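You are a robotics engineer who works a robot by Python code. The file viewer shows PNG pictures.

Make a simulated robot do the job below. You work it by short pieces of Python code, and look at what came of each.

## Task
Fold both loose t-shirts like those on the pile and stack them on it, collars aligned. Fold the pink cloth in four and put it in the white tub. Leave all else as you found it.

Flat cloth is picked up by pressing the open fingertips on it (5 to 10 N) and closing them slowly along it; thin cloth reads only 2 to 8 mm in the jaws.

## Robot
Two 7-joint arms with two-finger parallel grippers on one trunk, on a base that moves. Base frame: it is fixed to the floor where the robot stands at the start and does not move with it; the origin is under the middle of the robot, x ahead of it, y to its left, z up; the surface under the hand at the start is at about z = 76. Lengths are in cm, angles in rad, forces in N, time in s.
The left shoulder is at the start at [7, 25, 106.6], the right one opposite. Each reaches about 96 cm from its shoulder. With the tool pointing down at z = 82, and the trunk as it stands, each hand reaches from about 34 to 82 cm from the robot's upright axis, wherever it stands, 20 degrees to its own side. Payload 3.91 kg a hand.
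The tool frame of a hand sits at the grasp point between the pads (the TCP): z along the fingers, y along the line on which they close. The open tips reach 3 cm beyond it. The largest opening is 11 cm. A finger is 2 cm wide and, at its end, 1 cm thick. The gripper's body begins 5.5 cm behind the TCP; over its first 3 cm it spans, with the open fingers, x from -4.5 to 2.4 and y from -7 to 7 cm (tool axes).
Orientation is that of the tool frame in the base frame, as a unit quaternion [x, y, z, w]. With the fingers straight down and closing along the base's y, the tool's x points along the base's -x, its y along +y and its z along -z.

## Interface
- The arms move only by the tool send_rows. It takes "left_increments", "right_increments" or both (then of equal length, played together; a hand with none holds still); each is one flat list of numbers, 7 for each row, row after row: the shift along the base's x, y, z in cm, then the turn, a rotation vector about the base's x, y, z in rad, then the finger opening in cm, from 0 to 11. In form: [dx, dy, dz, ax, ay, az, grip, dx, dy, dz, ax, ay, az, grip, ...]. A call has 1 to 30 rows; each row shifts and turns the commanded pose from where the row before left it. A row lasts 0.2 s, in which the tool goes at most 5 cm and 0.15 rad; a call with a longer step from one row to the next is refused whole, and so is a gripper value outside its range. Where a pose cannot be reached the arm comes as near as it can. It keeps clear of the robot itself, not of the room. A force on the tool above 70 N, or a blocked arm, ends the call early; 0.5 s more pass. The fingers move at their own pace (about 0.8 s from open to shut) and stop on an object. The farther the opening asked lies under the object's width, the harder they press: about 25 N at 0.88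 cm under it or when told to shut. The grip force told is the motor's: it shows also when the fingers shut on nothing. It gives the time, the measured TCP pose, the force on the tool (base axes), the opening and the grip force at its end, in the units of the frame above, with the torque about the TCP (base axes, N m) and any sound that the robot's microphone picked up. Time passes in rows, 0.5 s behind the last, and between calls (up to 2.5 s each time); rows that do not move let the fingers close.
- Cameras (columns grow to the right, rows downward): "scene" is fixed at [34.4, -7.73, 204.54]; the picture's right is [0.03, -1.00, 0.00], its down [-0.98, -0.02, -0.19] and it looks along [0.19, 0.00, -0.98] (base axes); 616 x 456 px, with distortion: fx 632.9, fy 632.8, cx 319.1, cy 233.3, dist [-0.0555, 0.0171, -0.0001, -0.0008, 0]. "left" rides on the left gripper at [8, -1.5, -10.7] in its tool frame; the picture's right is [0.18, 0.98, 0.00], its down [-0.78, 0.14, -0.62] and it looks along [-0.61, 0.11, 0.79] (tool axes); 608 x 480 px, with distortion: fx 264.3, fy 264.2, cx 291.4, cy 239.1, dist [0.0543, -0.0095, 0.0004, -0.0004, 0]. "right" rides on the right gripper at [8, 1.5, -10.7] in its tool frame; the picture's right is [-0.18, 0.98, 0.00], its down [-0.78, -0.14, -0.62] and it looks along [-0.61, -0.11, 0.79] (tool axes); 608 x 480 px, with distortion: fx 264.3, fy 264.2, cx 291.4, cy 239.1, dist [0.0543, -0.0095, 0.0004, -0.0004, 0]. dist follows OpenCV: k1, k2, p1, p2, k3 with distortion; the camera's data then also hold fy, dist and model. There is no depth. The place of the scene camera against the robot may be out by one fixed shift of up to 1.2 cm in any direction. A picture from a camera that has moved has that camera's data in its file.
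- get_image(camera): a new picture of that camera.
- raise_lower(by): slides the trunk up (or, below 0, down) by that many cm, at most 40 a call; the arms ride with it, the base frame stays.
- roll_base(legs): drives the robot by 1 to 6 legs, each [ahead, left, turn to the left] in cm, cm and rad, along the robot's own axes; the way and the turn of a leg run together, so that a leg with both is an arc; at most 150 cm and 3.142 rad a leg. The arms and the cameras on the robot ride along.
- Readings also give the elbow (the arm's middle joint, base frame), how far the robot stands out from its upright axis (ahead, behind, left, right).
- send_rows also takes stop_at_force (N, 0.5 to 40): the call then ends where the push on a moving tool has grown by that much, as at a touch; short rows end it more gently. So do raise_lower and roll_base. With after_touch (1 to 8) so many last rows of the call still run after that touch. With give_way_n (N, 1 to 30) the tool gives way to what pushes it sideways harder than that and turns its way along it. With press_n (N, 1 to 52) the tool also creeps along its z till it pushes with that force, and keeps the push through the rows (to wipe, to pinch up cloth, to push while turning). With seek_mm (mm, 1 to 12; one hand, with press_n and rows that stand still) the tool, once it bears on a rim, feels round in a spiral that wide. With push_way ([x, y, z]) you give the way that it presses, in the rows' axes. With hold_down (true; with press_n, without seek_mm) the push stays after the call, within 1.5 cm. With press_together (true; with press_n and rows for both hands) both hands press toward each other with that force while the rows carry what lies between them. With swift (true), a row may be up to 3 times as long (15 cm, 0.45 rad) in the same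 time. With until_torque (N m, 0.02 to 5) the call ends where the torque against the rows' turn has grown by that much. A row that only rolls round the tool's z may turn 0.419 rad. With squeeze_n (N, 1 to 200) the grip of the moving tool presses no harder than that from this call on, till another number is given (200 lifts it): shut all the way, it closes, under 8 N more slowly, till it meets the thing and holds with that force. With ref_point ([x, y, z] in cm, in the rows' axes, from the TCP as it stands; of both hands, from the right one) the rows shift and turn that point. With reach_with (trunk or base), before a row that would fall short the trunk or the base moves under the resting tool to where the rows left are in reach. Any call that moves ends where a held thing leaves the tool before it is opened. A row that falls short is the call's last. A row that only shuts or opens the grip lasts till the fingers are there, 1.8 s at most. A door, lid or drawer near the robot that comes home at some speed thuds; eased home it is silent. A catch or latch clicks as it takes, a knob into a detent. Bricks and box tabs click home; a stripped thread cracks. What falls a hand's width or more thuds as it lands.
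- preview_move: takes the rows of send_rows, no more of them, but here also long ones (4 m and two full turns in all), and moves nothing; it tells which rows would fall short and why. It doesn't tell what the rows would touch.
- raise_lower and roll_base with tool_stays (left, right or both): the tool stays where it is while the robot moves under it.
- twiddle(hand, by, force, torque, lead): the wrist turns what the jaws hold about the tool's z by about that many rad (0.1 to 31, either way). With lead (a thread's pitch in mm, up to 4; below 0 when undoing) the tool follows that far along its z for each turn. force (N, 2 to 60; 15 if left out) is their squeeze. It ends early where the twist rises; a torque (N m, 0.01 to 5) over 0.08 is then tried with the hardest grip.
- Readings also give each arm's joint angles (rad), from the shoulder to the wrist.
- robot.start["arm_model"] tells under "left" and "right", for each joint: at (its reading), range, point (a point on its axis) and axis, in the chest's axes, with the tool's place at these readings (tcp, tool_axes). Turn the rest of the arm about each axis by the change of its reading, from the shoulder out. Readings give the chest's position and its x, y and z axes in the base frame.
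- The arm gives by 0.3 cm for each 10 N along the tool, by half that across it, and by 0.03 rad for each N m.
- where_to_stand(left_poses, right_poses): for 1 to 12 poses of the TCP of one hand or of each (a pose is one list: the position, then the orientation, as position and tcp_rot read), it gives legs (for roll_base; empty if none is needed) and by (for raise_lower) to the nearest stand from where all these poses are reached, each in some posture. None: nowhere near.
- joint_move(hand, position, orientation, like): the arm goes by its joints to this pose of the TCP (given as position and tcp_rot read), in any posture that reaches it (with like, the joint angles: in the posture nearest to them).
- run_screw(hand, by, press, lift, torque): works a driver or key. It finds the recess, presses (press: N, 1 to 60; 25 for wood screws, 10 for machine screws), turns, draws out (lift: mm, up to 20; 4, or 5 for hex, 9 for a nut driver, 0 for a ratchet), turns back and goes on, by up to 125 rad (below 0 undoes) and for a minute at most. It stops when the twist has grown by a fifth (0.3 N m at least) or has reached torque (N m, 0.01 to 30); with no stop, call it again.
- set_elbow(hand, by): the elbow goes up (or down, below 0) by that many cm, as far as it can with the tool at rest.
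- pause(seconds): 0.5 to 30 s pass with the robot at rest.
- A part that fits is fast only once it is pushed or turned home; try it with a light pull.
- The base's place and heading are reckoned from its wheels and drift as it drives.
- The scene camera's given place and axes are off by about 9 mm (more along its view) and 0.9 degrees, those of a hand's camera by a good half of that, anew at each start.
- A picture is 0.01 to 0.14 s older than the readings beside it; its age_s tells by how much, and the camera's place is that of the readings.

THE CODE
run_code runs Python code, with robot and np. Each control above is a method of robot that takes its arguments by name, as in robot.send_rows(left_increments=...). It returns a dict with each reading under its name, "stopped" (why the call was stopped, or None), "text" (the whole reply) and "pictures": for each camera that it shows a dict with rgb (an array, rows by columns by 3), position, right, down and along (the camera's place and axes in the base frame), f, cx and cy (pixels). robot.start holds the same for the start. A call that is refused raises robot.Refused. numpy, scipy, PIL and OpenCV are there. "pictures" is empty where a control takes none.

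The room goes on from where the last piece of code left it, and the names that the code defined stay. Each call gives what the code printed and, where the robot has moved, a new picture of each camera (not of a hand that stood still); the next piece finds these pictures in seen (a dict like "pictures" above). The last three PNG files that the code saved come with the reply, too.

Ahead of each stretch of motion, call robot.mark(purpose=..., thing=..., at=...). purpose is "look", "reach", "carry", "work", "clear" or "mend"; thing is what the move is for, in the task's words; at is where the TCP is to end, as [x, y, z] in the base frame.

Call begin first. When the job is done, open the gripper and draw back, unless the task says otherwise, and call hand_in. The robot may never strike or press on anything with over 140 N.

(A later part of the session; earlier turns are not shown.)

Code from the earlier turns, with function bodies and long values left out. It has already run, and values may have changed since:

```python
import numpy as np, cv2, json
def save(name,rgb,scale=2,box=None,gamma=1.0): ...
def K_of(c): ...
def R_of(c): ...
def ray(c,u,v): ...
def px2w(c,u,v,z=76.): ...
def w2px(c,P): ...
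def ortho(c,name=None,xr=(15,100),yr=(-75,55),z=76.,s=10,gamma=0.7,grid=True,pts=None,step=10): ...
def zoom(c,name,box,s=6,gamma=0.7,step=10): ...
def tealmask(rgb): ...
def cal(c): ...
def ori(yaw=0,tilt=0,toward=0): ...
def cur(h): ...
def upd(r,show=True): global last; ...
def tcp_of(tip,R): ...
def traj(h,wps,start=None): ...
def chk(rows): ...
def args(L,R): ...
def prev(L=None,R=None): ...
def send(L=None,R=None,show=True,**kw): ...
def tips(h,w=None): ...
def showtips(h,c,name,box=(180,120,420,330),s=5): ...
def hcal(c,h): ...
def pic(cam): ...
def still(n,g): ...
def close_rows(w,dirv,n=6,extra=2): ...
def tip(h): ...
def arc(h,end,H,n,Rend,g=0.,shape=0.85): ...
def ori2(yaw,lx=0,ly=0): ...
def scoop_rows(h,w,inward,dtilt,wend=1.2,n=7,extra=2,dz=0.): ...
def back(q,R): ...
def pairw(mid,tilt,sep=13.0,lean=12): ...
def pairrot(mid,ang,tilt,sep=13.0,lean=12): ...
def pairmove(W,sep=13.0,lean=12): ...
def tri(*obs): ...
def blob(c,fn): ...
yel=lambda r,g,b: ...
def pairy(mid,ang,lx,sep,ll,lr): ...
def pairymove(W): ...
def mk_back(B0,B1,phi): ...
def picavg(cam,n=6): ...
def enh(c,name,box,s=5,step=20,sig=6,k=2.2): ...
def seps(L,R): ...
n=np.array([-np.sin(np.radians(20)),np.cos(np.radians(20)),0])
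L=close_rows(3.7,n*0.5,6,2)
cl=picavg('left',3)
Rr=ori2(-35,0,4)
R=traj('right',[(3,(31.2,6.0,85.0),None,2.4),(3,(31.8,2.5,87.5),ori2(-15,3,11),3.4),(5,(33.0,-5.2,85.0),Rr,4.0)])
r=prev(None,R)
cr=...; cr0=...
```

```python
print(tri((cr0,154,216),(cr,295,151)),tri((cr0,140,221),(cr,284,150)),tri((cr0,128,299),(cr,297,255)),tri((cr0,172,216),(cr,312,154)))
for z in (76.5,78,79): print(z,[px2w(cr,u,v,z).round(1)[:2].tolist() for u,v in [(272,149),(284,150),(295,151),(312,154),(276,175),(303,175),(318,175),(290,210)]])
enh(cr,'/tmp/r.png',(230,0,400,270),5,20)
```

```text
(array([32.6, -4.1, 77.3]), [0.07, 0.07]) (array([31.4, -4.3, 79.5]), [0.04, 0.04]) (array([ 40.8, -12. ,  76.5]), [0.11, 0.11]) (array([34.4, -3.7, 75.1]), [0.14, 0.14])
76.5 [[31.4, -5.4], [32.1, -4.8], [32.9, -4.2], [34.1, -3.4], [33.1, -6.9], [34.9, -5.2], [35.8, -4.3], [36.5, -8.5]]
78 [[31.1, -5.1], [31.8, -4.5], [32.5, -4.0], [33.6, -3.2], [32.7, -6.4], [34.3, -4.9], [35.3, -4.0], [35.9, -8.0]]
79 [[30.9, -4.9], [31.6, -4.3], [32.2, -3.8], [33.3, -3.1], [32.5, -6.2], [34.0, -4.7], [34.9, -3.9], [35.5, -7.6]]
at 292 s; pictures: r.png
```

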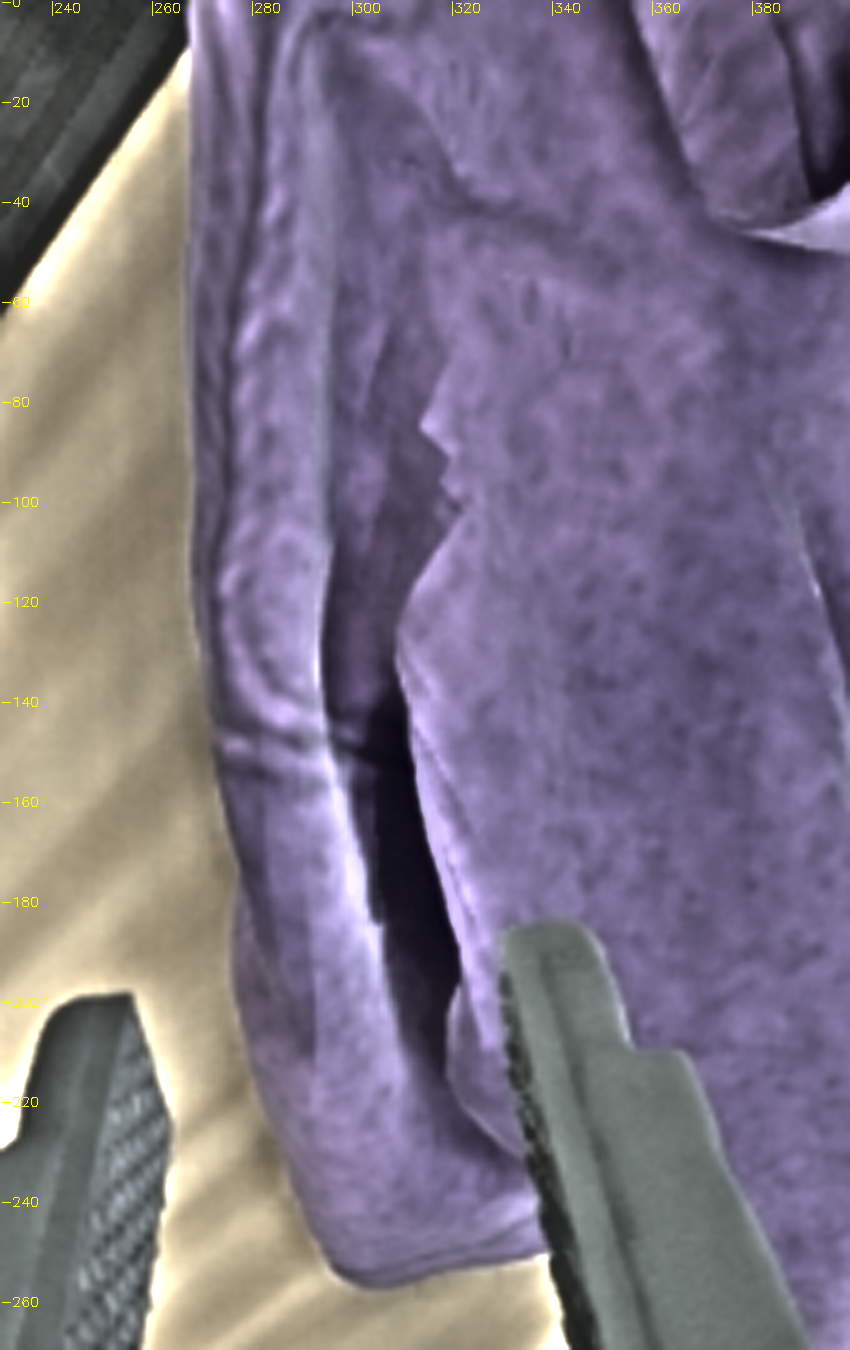

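```python
Rr=ori2(-38,0,0)
R=traj('right',[(4,(32.6,-5.55,80.3),Rr,3.0),(4,(32.6,-5.55,77.3),Rr,3.0)])
R=np.vstack([R,still(1,3.0),close_rows(3.0,np.array([0.616,0.788,0])*0.3,5,2)])
r=prev(None,R)
if 'every row is in reach' in r['text']:
    robot.mark(purpose='reach',thing='purple t-shirt, right shoulder',at=[32.8,-5.3,80.3])
    send(None,R)
    cr=picavg('right',4); enh(cr,'/tmp/r.png',(130,40,450,320),3,20)
```

```text
[(np.float64(1.35), np.float64(0.024), 16)]
every row is in reach
t 301.1 stopped: None
  left tcp [41.39 11.6  80.65] tip [40.28 11.19 77.89] F [0.3, -0.1, -0.5] w 0.24 gf 24.8 elb [41.91, 48.3, 111.61]
  right tcp [32.81 -5.24 80.26] tip [32.81 -5.25 77.26] F [0.4, 0.7, -0.5] w 0.24 gf 25.0 elb [44.69, -37.89, 111.6]
at 301 s; pictures: scene, right, r.png
```

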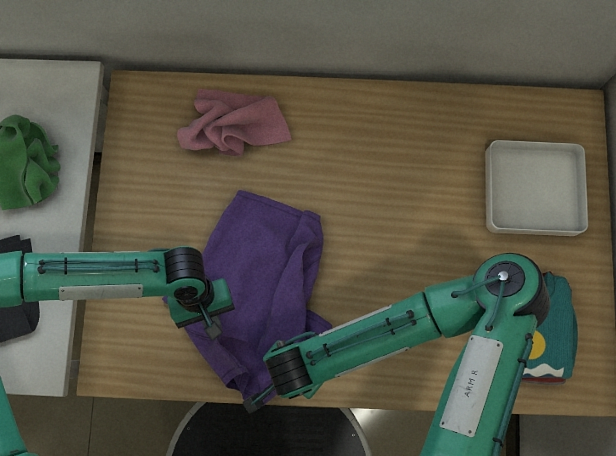

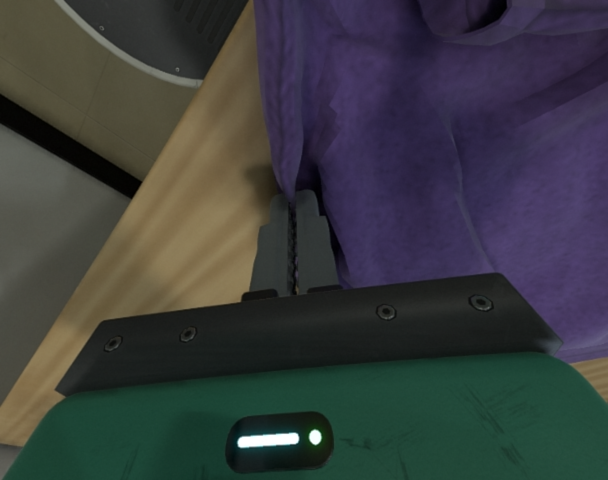

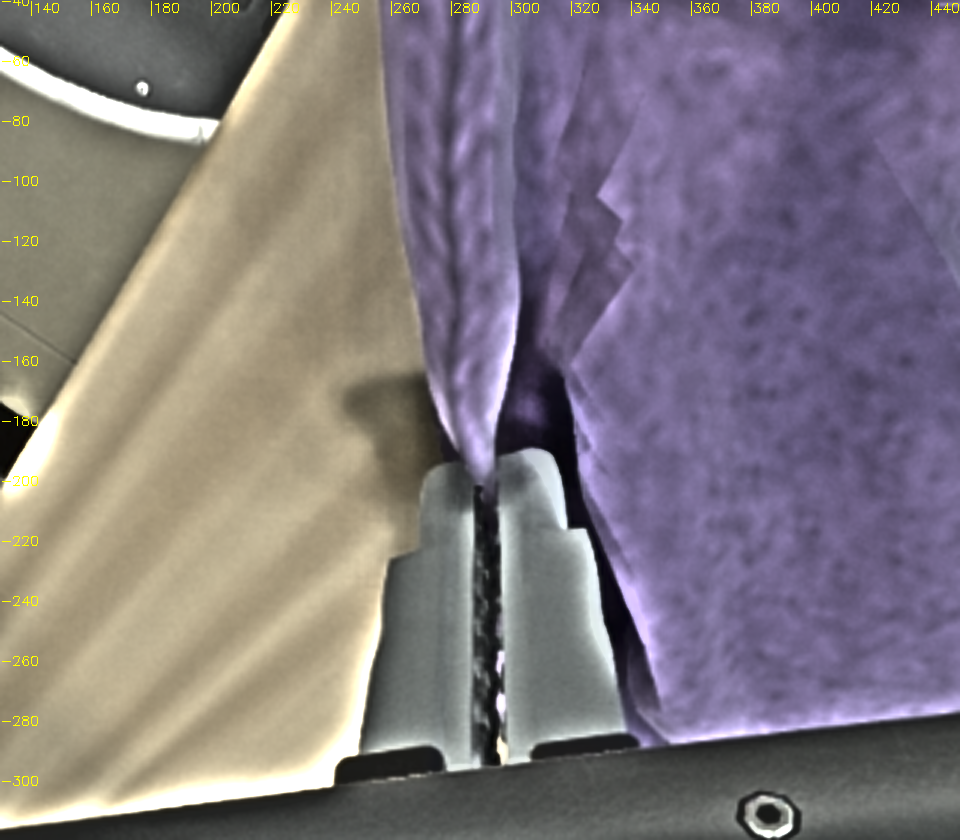

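```python
def sh(mid,sep,lx,yaw=72,ll=0):
    mid=np.array(mid,float)
    return (mid+[0,sep/2,0],ori2(yaw,lx,-ll)),(mid-[0,sep/2,0],ori2(-yaw,lx,ll))
def shmove(W):
    return traj('left',[(w[0],*sh(*w[1:6])[0],w[6]) for w in W]),traj('right',[(w[0],*sh(*w[1:6])[1],w[6]) for w in W])
a=sh((54,1.5,105),26,14,62,0); b=sh((70,1,119.5),27.5,25,74,0)
L=traj('left',[(7,(42.5,14,88),ori2(38,-6,-4),0),(9,*a[0],0),(9,*b[0],0)])
R=traj('right',[(7,(39,-8.5,88),ori2(-46,3,0),0),(9,*a[1],0),(9,*b[1],0)])
print(seps(L,R)); r=prev(L,R)
if 'every row is in reach' in r['text']:
    robot.mark(purpose='carry',thing='purple t-shirt, lift by the shoulders to lay it flat',at=[68.7,14.8,122.2])
    send(L,R)
    cl=picavg('left',3);cr=picavg('right',3);S=picavg('scene',3)
    enh(cl,'/tmp/l.png',(0,0,608,330),2,50);enh(cr,'/tmp/r.png',(0,0,608,330),2,50);zoom(S,'/tmp/s.png',(130,40,440,300),3,0.6,0)
```

```text
[18.8, 19.6, 20.4, 21.1, 21.8, 22.3, 22.8, 23.2, 23.6, 24.0, 24.4, 24.8, 25.1, 25.5, 25.7, 26.0, 26.2, 26.5, 26.7, 26.9, 27.0, 27.2, 27.3, 27.4, 27.5]
[(np.float64(2.43), np.float64(0.06), 25), (np.float64(2.66), np.float64(0.038), 25)]
every row is in reach
t 307.2 stopped: None
  left tcp [ 68.74  14.83 122.16] tip [ 70.    14.84 119.44] F [0.0, -0.1, -0.6] w 0.24 gf 25.2 elb [40.5, 45.7, 134.1]
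  right tcp [ 68.74 -12.81 122.21] tip [ 70.02 -12.8  119.5 ] F [-0.1, 0.7, -0.9] w 0.24 gf 24.6 elb [39.61, -43.1, 133.2]
at 309 s; pictures: scene, right, left, l.png, r.png, s.png
```

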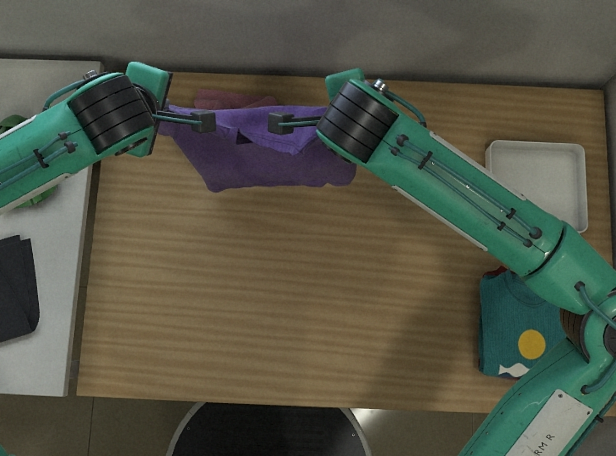

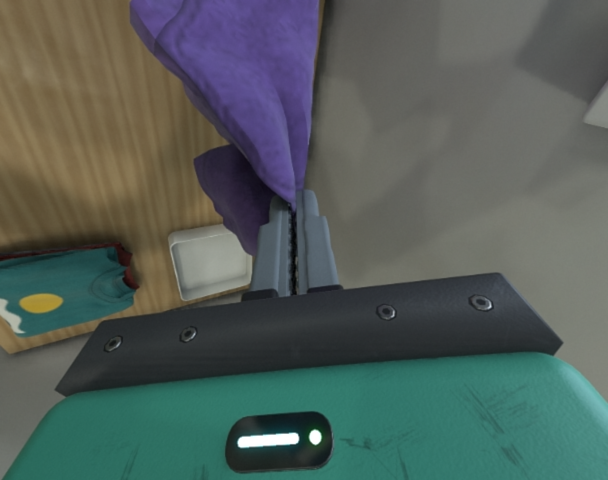

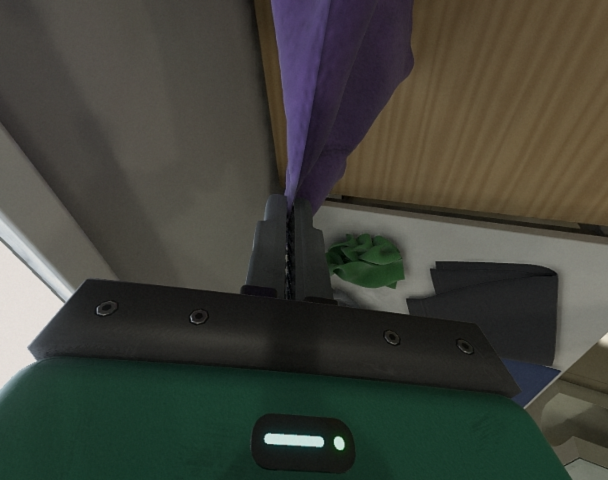

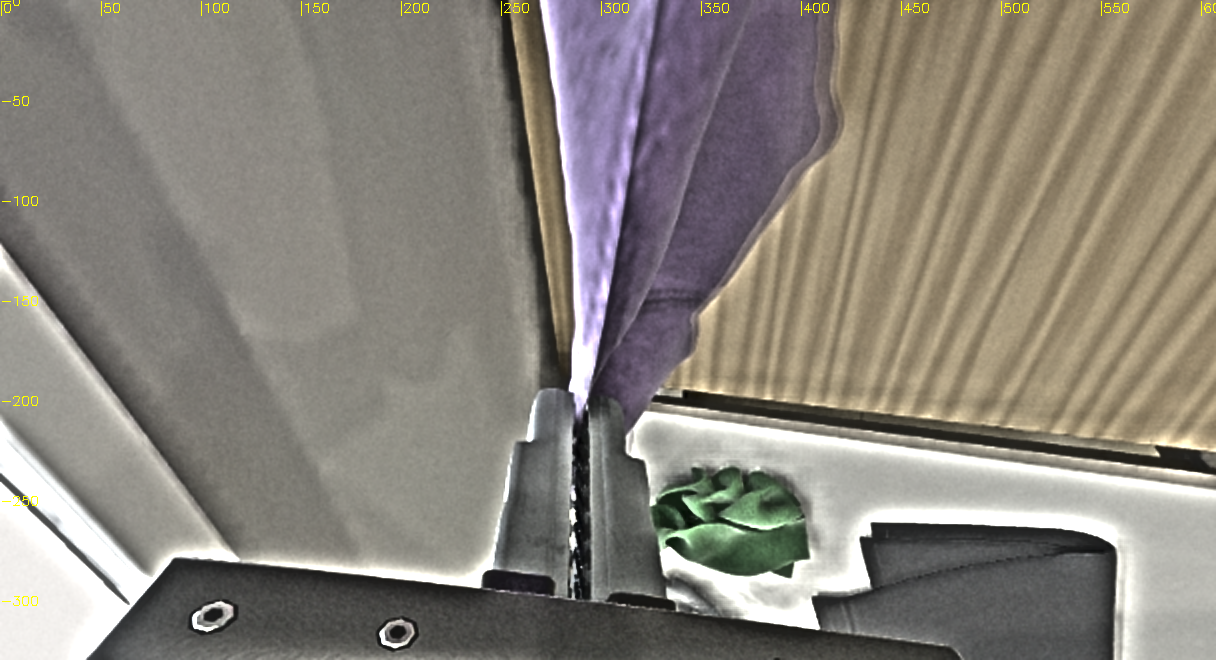

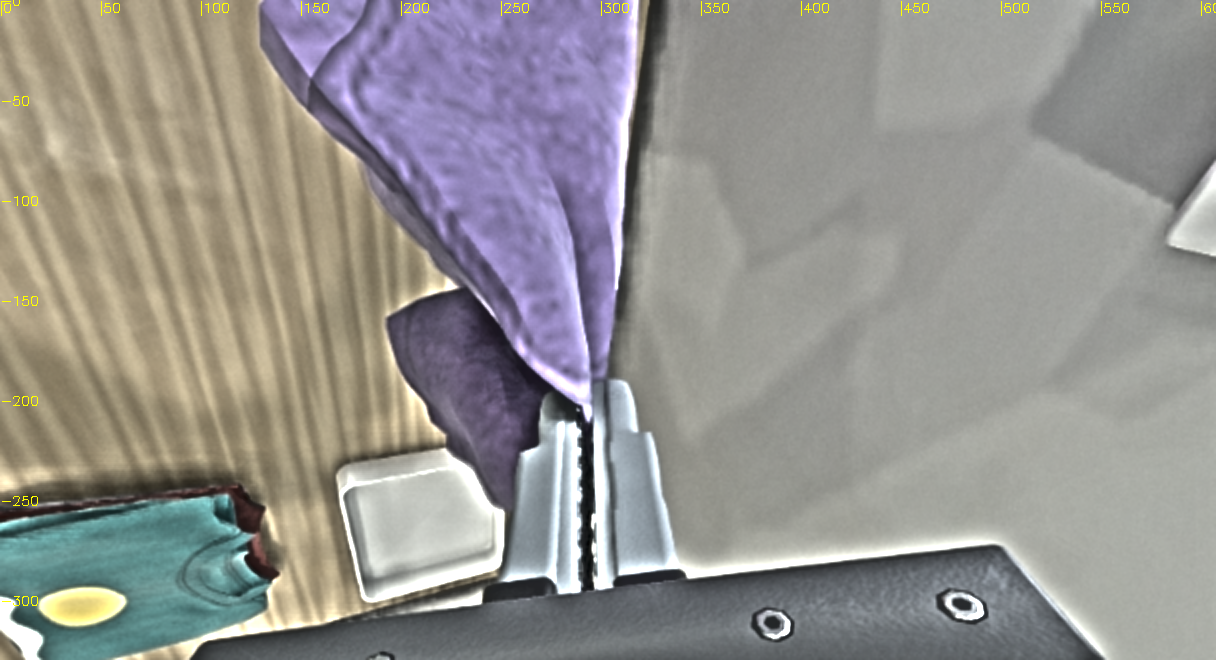

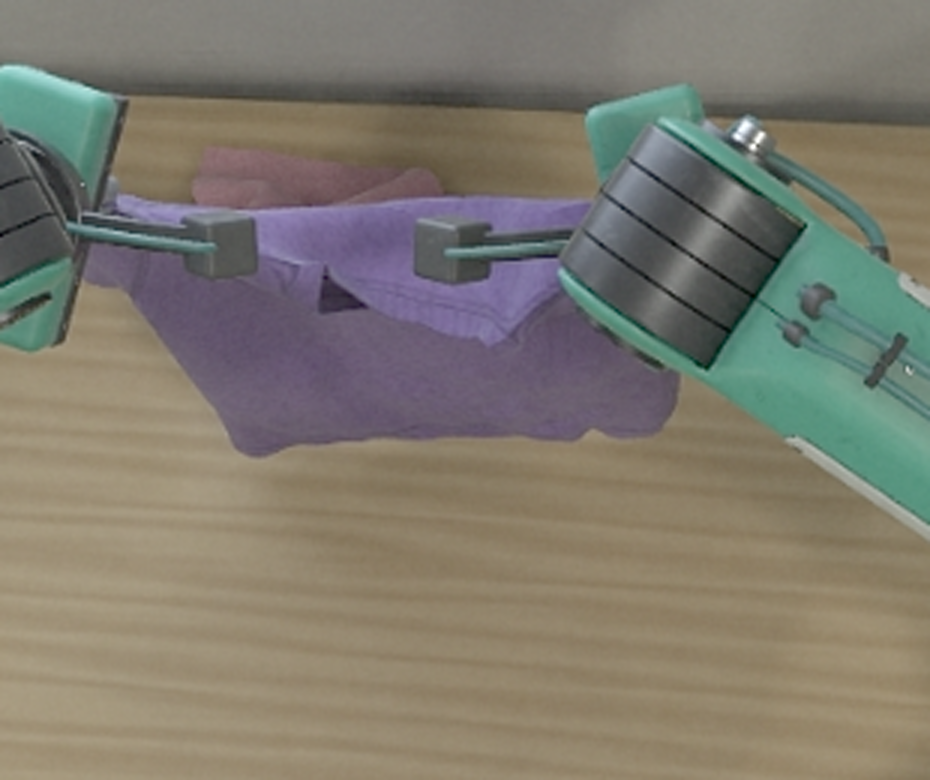

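```python
print(tri((S,213,191),(cl,412,72)))
for z in (78,80,82): print(z,[px2w(S,u,v,z).round(1)[:2].tolist() for u,v in [(213,191),(270,186),(322,186),(350,185),(356,170)]])
for z in (112,115,118): print(z,[px2w(S,u,v,z).round(1)[:2].tolist() for u,v in [(296,154),(237,143),(238,128),(170,105),(240,109),(325,107)]])
print(tri((S,296,154),(cr,131,10)))
zoom(cr,'/tmp/r.png',(100,0,400,300),3,0.6,20); zoom(S,'/tmp/s.png',(150,80,380,210),5,0.5,0)
```

```text
(array([67.6, 13.5, 79.7]), [0.39, 0.39])
78 [[68.1, 13.4], [69.7, 1.7], [70.1, -9.1], [70.5, -14.8], [73.8, -16.0]]
80 [[67.6, 13.0], [69.1, 1.5], [69.5, -9.1], [70.0, -14.7], [73.2, -15.9]]
82 [[67.1, 12.7], [68.6, 1.3], [69.0, -9.1], [69.4, -14.7], [72.6, -15.8]]
112 [[65.8, -5.1], [67.2, 4.0], [69.7, 4.0], [73.0, 14.9], [72.8, 3.9], [73.6, -9.2]]
115 [[64.8, -5.2], [66.2, 3.6], [68.6, 3.6], [71.8, 14.1], [71.6, 3.5], [72.4, -9.2]]
118 [[63.9, -5.4], [65.2, 3.1], [67.5, 3.1], [70.6, 13.3], [70.4, 3.0], [71.2, -9.3]]
(array([ 63.5,  -5.2, 119. ]), [0.28, 0.28])
at 309 s; pictures: r.png, s.png
```

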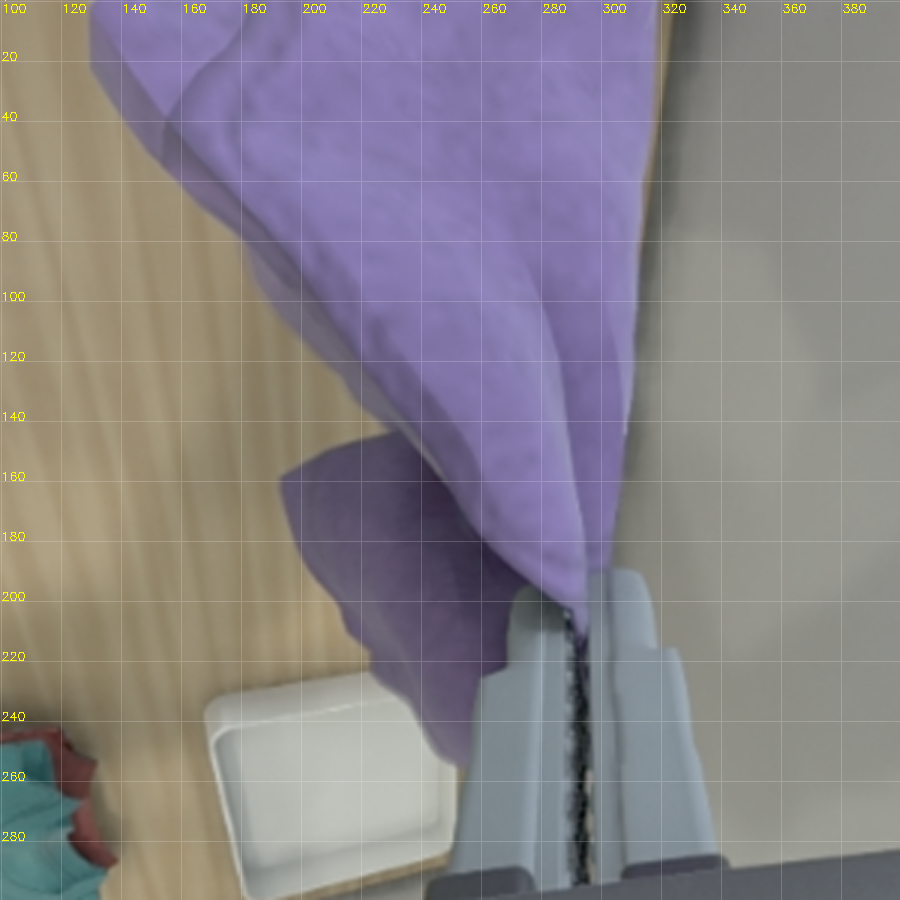

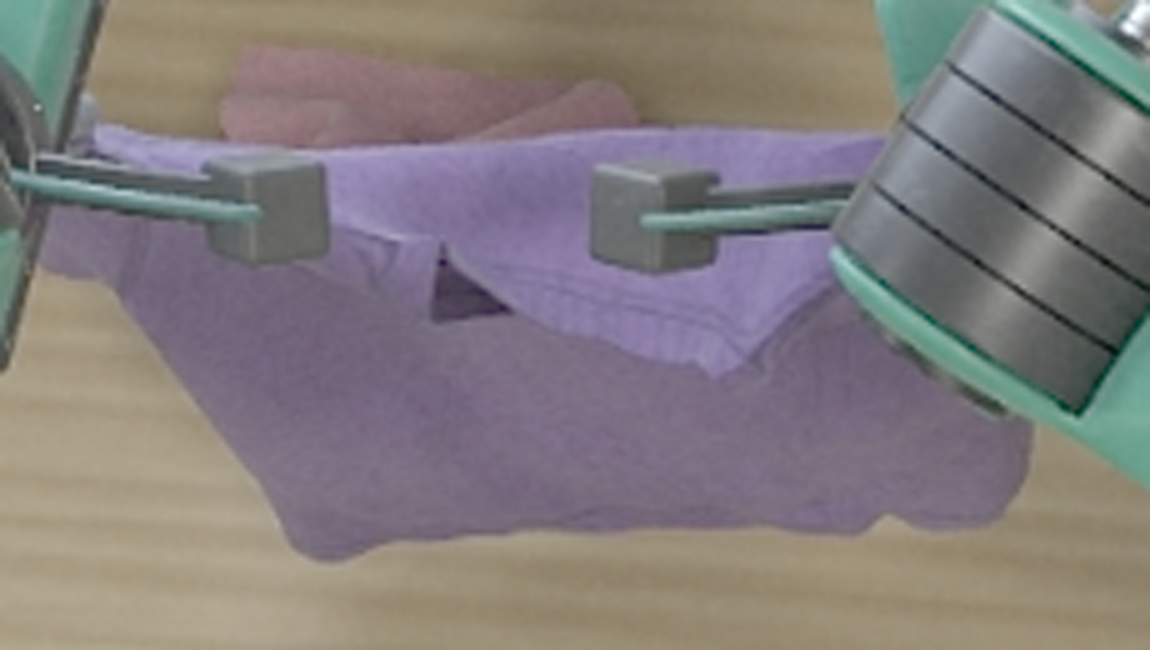

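```python
W=[(5,(75,1,117.2),28.2,27,74,0,0),(4,(69,1,114.6),28.4,27,74,0,0),(4,(60.5,1,110.3),28.5,27,74,0,0),(7,(45.8,1,99.3),28.5,22,74,0,0),(7,(35.2,1,86.5),28.5,10,72,0,0),(4,(31.6,1,81.3),28.5,4,70,0,0)]
W=[(w[0],w[1],w[2],w[3],w[4],w[5],w[6]) for w in W]
W[-1]=(3,)+W[-1][1:]
L,R=shmove(W); r=prev(L,R)
if 'every row is in reach' in r['text']:
    robot.mark(purpose='carry',thing='purple t-shirt, lay it flat',at=[31.4,15.3,84.3])
    send(L,R)
    cl=picavg('left',3);cr=picavg('right',3);S=picavg('scene',3)
    enh(cl,'/tmp/l.png',(0,0,608,330),2,50);enh(cr,'/tmp/r.png',(0,0,608,330),2,50);ortho(S,'/tmp/s.png',(22,84),(-32,34),z=76.5,s=15,gamma=0.55,step=5)
```

```text
[(np.float64(2.68), np.float64(0.037), 30), (np.float64(2.68), np.float64(0.037), 30)]
right hand would fall short: row 24, 25, 27 (row 24: joint 4, 7 at its end (1 is at the shoulder); short by 1.3 cm and 0.017 rad; another posture of the arm reaches the last pose; with reach_with the robot looks for a place from which the rows are in reach)
at 309 s; pictures: scene
```

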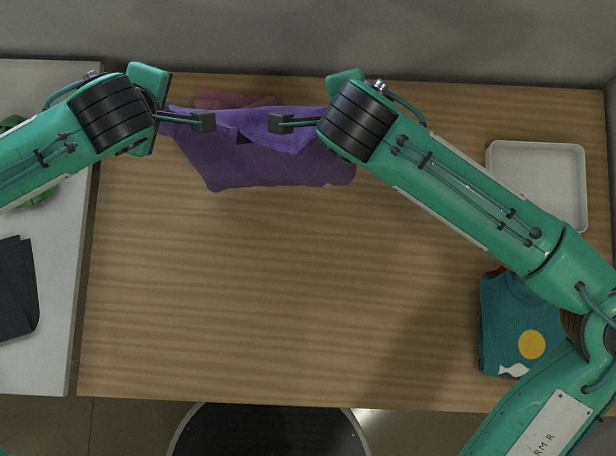

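```python
W=[(5,(75,1,117.2),28.2,27,74,0,0),(4,(69,1,114.6),28.4,25,74,0,0),(4,(60.5,1,110.3),28.5,20,73,0,0),(7,(45.8,1,99.3),28.5,6,70,0,0),(7,(35.2,1,86.5),28.5,-6,66,0,0),(3,(31.6,1,81.3),28.5,-8,66,0,0)]
L,R=shmove(W); r=prev(L,R)
if 'every row is in reach' in r['text']:
    robot.mark(purpose='carry',thing='purple t-shirt, lay it flat',at=[32,15.3,84.3])
    send(L,R)
    cl=picavg('left',3);cr=picavg('right',3);S=picavg('scene',3)
    enh(cl,'/tmp/l.png',(0,0,608,330),2,50);enh(cr,'/tmp/r.png',(0,0,608,330),2,50);ortho(S,'/tmp/s.png',(22,84),(-32,34),z=76.5,s=15,gamma=0.55,step=5)
```

```text
[(np.float64(2.62), np.float64(0.036), 30), (np.float64(2.62), np.float64(0.036), 30)]
every row is in reach
t 315.9 stopped: None
  left tcp [31.96 15.27 84.23] tip [31.56 15.26 81.26] F [0.0, -0.3, -0.3] w 0.24 gf 24.9 elb [41.31, 49.9, 114.61]
  right tcp [ 31.94 -13.25  84.24] tip [ 31.52 -13.25  81.27] F [0.6, 0.9, -0.6] w 0.24 gf 25.0 elb [39.0, -48.09, 114.7]
at 317 s; pictures: scene, right, left, l.png, r.png, s.png
```

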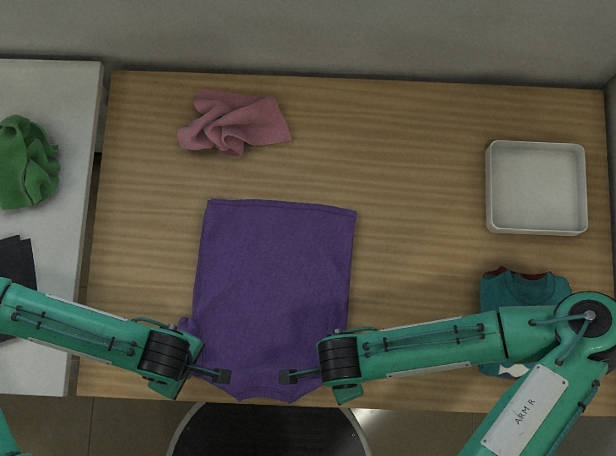

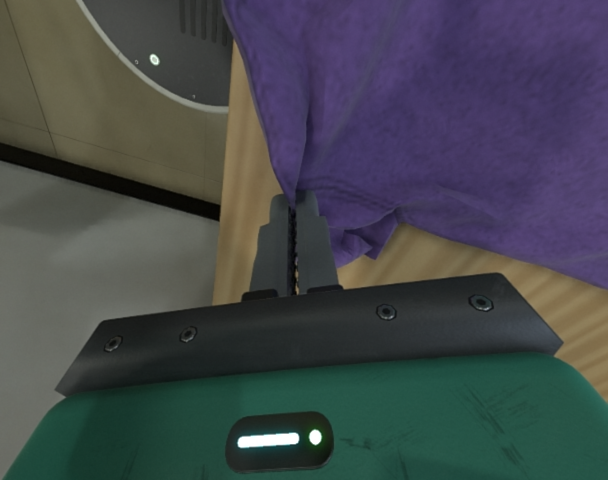

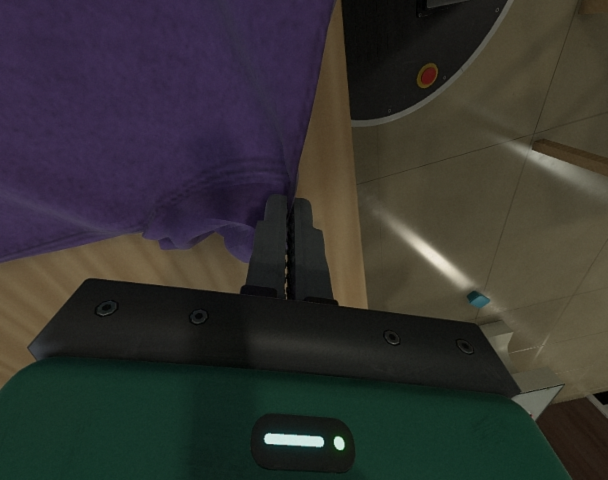

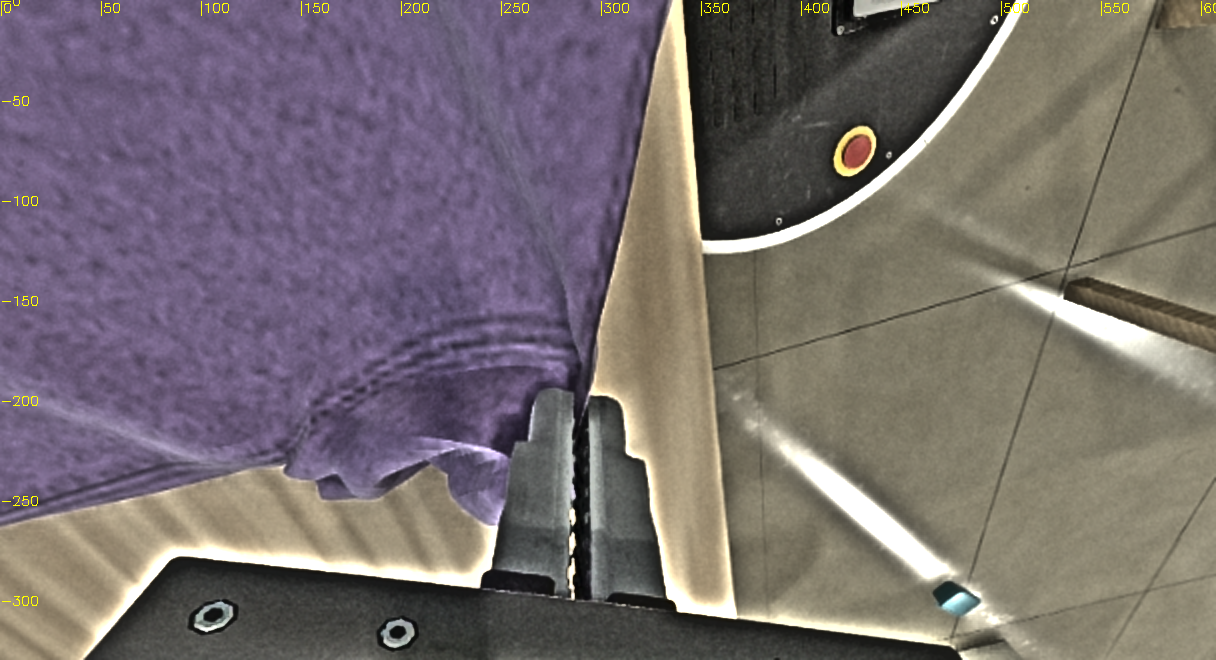

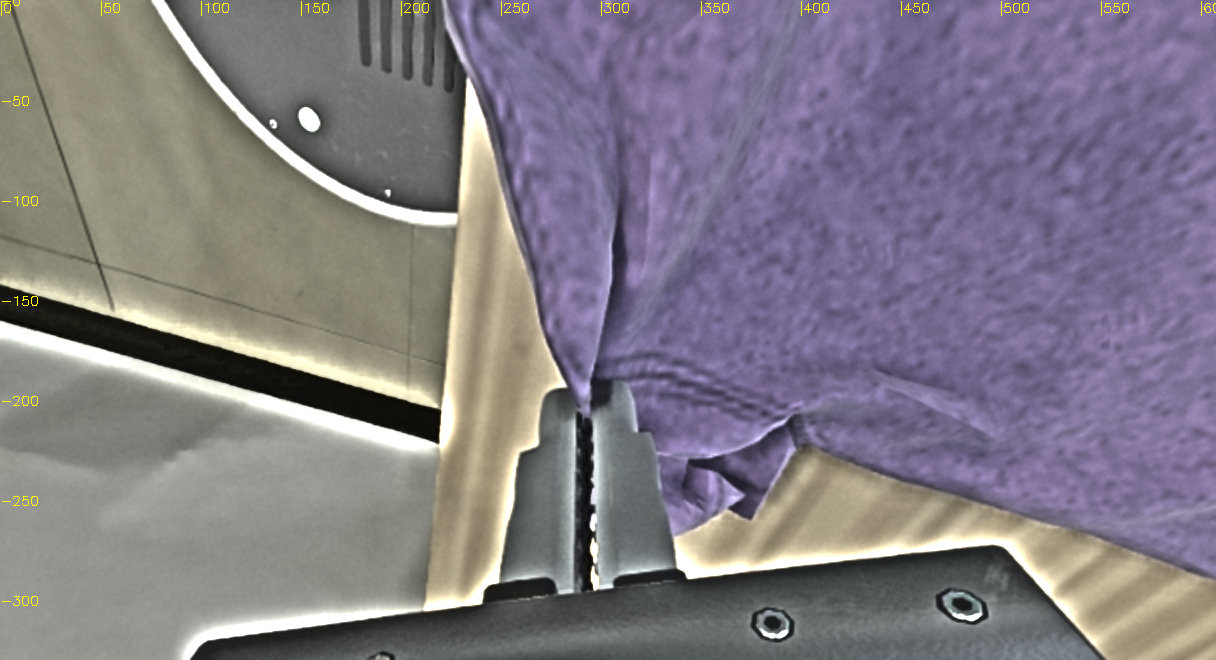

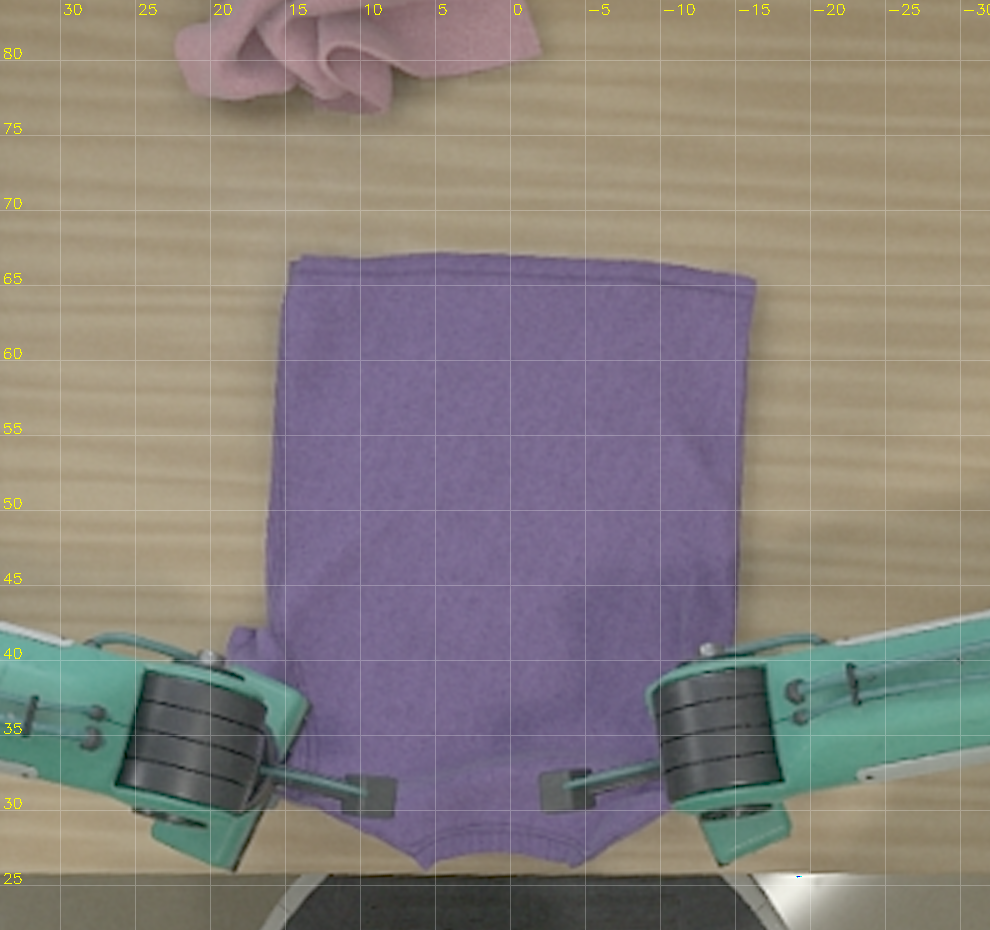

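```python
cl=picavg('left',6);cr=picavg('right',6)
enh(cl,'/tmp/l.png',(120,140,320,290),6,20);enh(cr,'/tmp/r.png',(270,150,450,290),6,20)
for z in (76.5,78): 
    print(z,[px2w(cl,u,v,z).round(1)[:2].tolist() for u,v in [(142,233),(160,247),(185,248),(215,232),(247,261),(225,235)]])
    print(z,[px2w(cr,u,v,z).round(1)[:2].tolist() for u,v in [(400,222),(376,259),(365,255),(340,266),(370,247),(345,232)]])
```

```text
76.5 [[43.0, 16.6], [42.5, 18.2], [40.7, 19.0], [37.8, 18.3], [36.4, 22.1], [37.2, 18.8]]
76.5 [[39.8, -14.8], [39.7, -18.9], [38.7, -18.8], [37.1, -20.8], [38.7, -17.9], [36.2, -17.1]]
78 [[42.0, 15.8], [41.6, 17.4], [39.9, 18.0], [37.3, 17.4], [36.0, 20.9], [36.7, 17.9]]
78 [[39.2, -14.1], [39.0, -17.8], [38.1, -17.7], [36.6, -19.5], [38.1, -16.8], [35.8, -16.1]]
at 317 s; pictures: l.png, r.png
```

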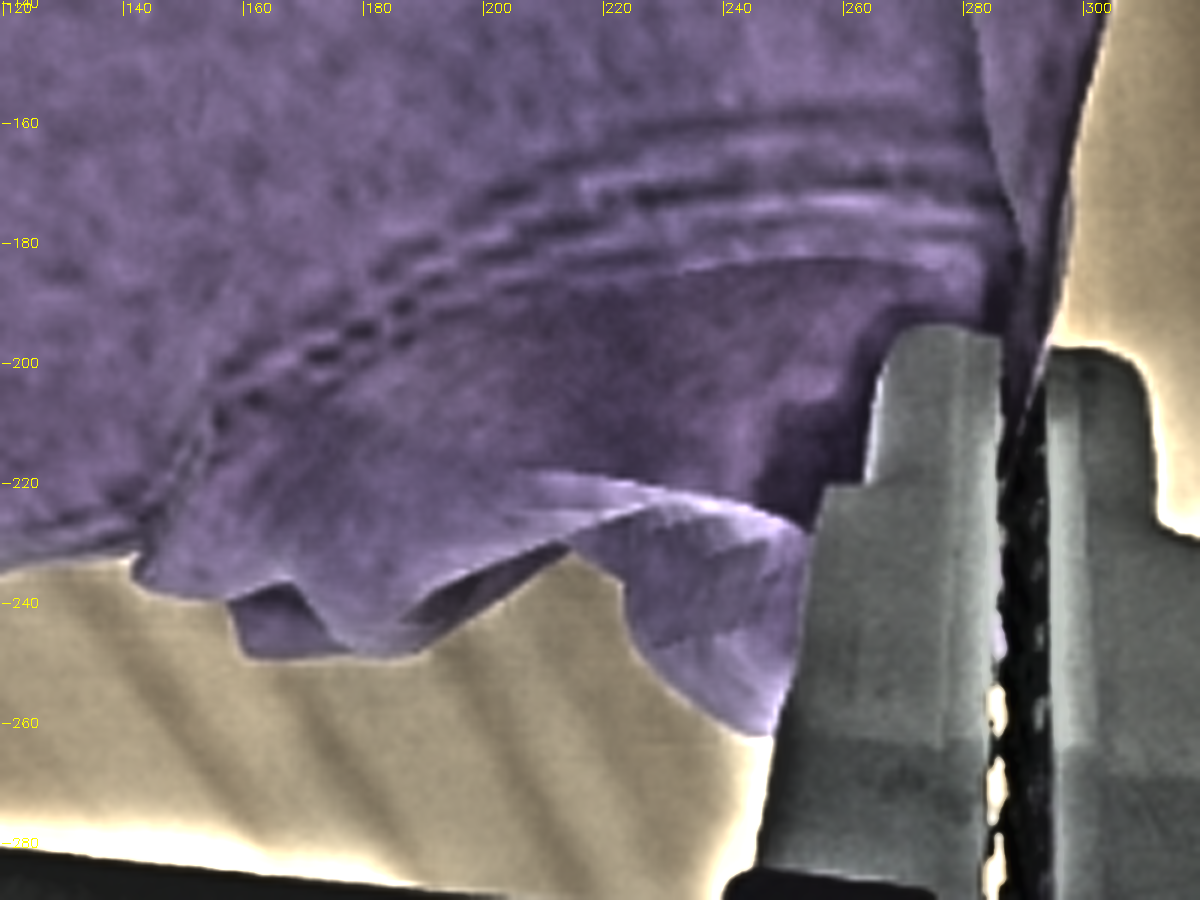

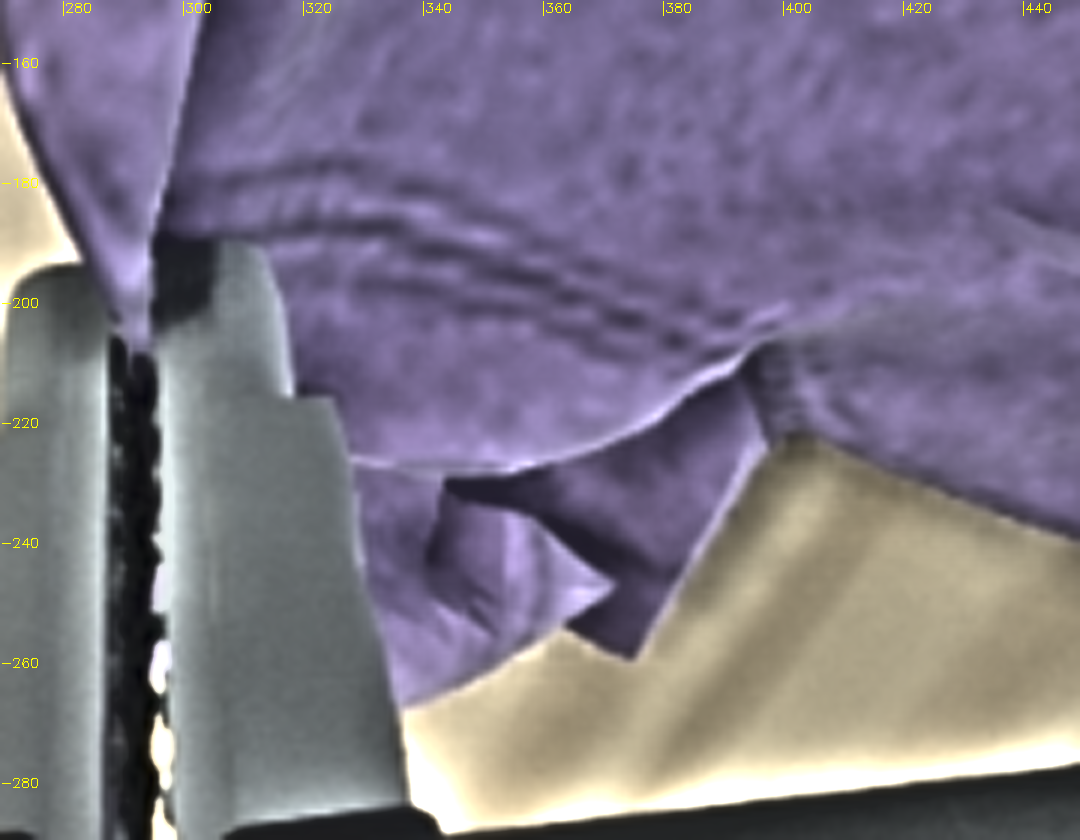

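```python
W=[(4,(31.2,1,77.8),28.6,-10,66,0,0),(3,(31.0,1,77.8),28.6,-10,66,0,2.4),(3,(30.2,1,80.0),29.5,-10,66,0,3.0),(6,(35,1,89),46,-4,50,0,3.8)]
L,R=shmove(W); r=prev(L,R)
if 'every row is in reach' in r['text']:
    robot.mark(purpose='clear',thing='purple t-shirt, laid flat',at=[35.2,24,92])
    send(L,R)
    cl=picavg('left',4);cr=picavg('right',4);S=picavg('scene',4)
    enh(cl,'/tmp/l.png',(0,0,608,330),2,50);enh(cr,'/tmp/r.png',(0,0,608,330),2,50);ortho(S,'/tmp/s.png',(22,74),(-32,34),z=76.5,s=16,gamma=0.55,step=5)
```

```text
[(np.float64(3.16), np.float64(0.05), 16), (np.float64(3.16), np.float64(0.05), 16)]
every row is in reach
t 321.3 stopped: None
  left tcp [35.27 23.97 92.07] tip [35.06 23.96 89.08] F [0.2, 0.1, -0.7] w 3.7 gf 0.0 elb [32.42, 59.39, 121.5]
  right tcp [ 35.31 -22.02  92.  ] tip [ 35.11 -22.01  89.01] F [0.3, 1.3, -0.6] w 3.82 gf 0.1 elb [28.82, -56.99, 121.2]
at 321 s; pictures: scene, right, left, l.png, r.png, s.png
```

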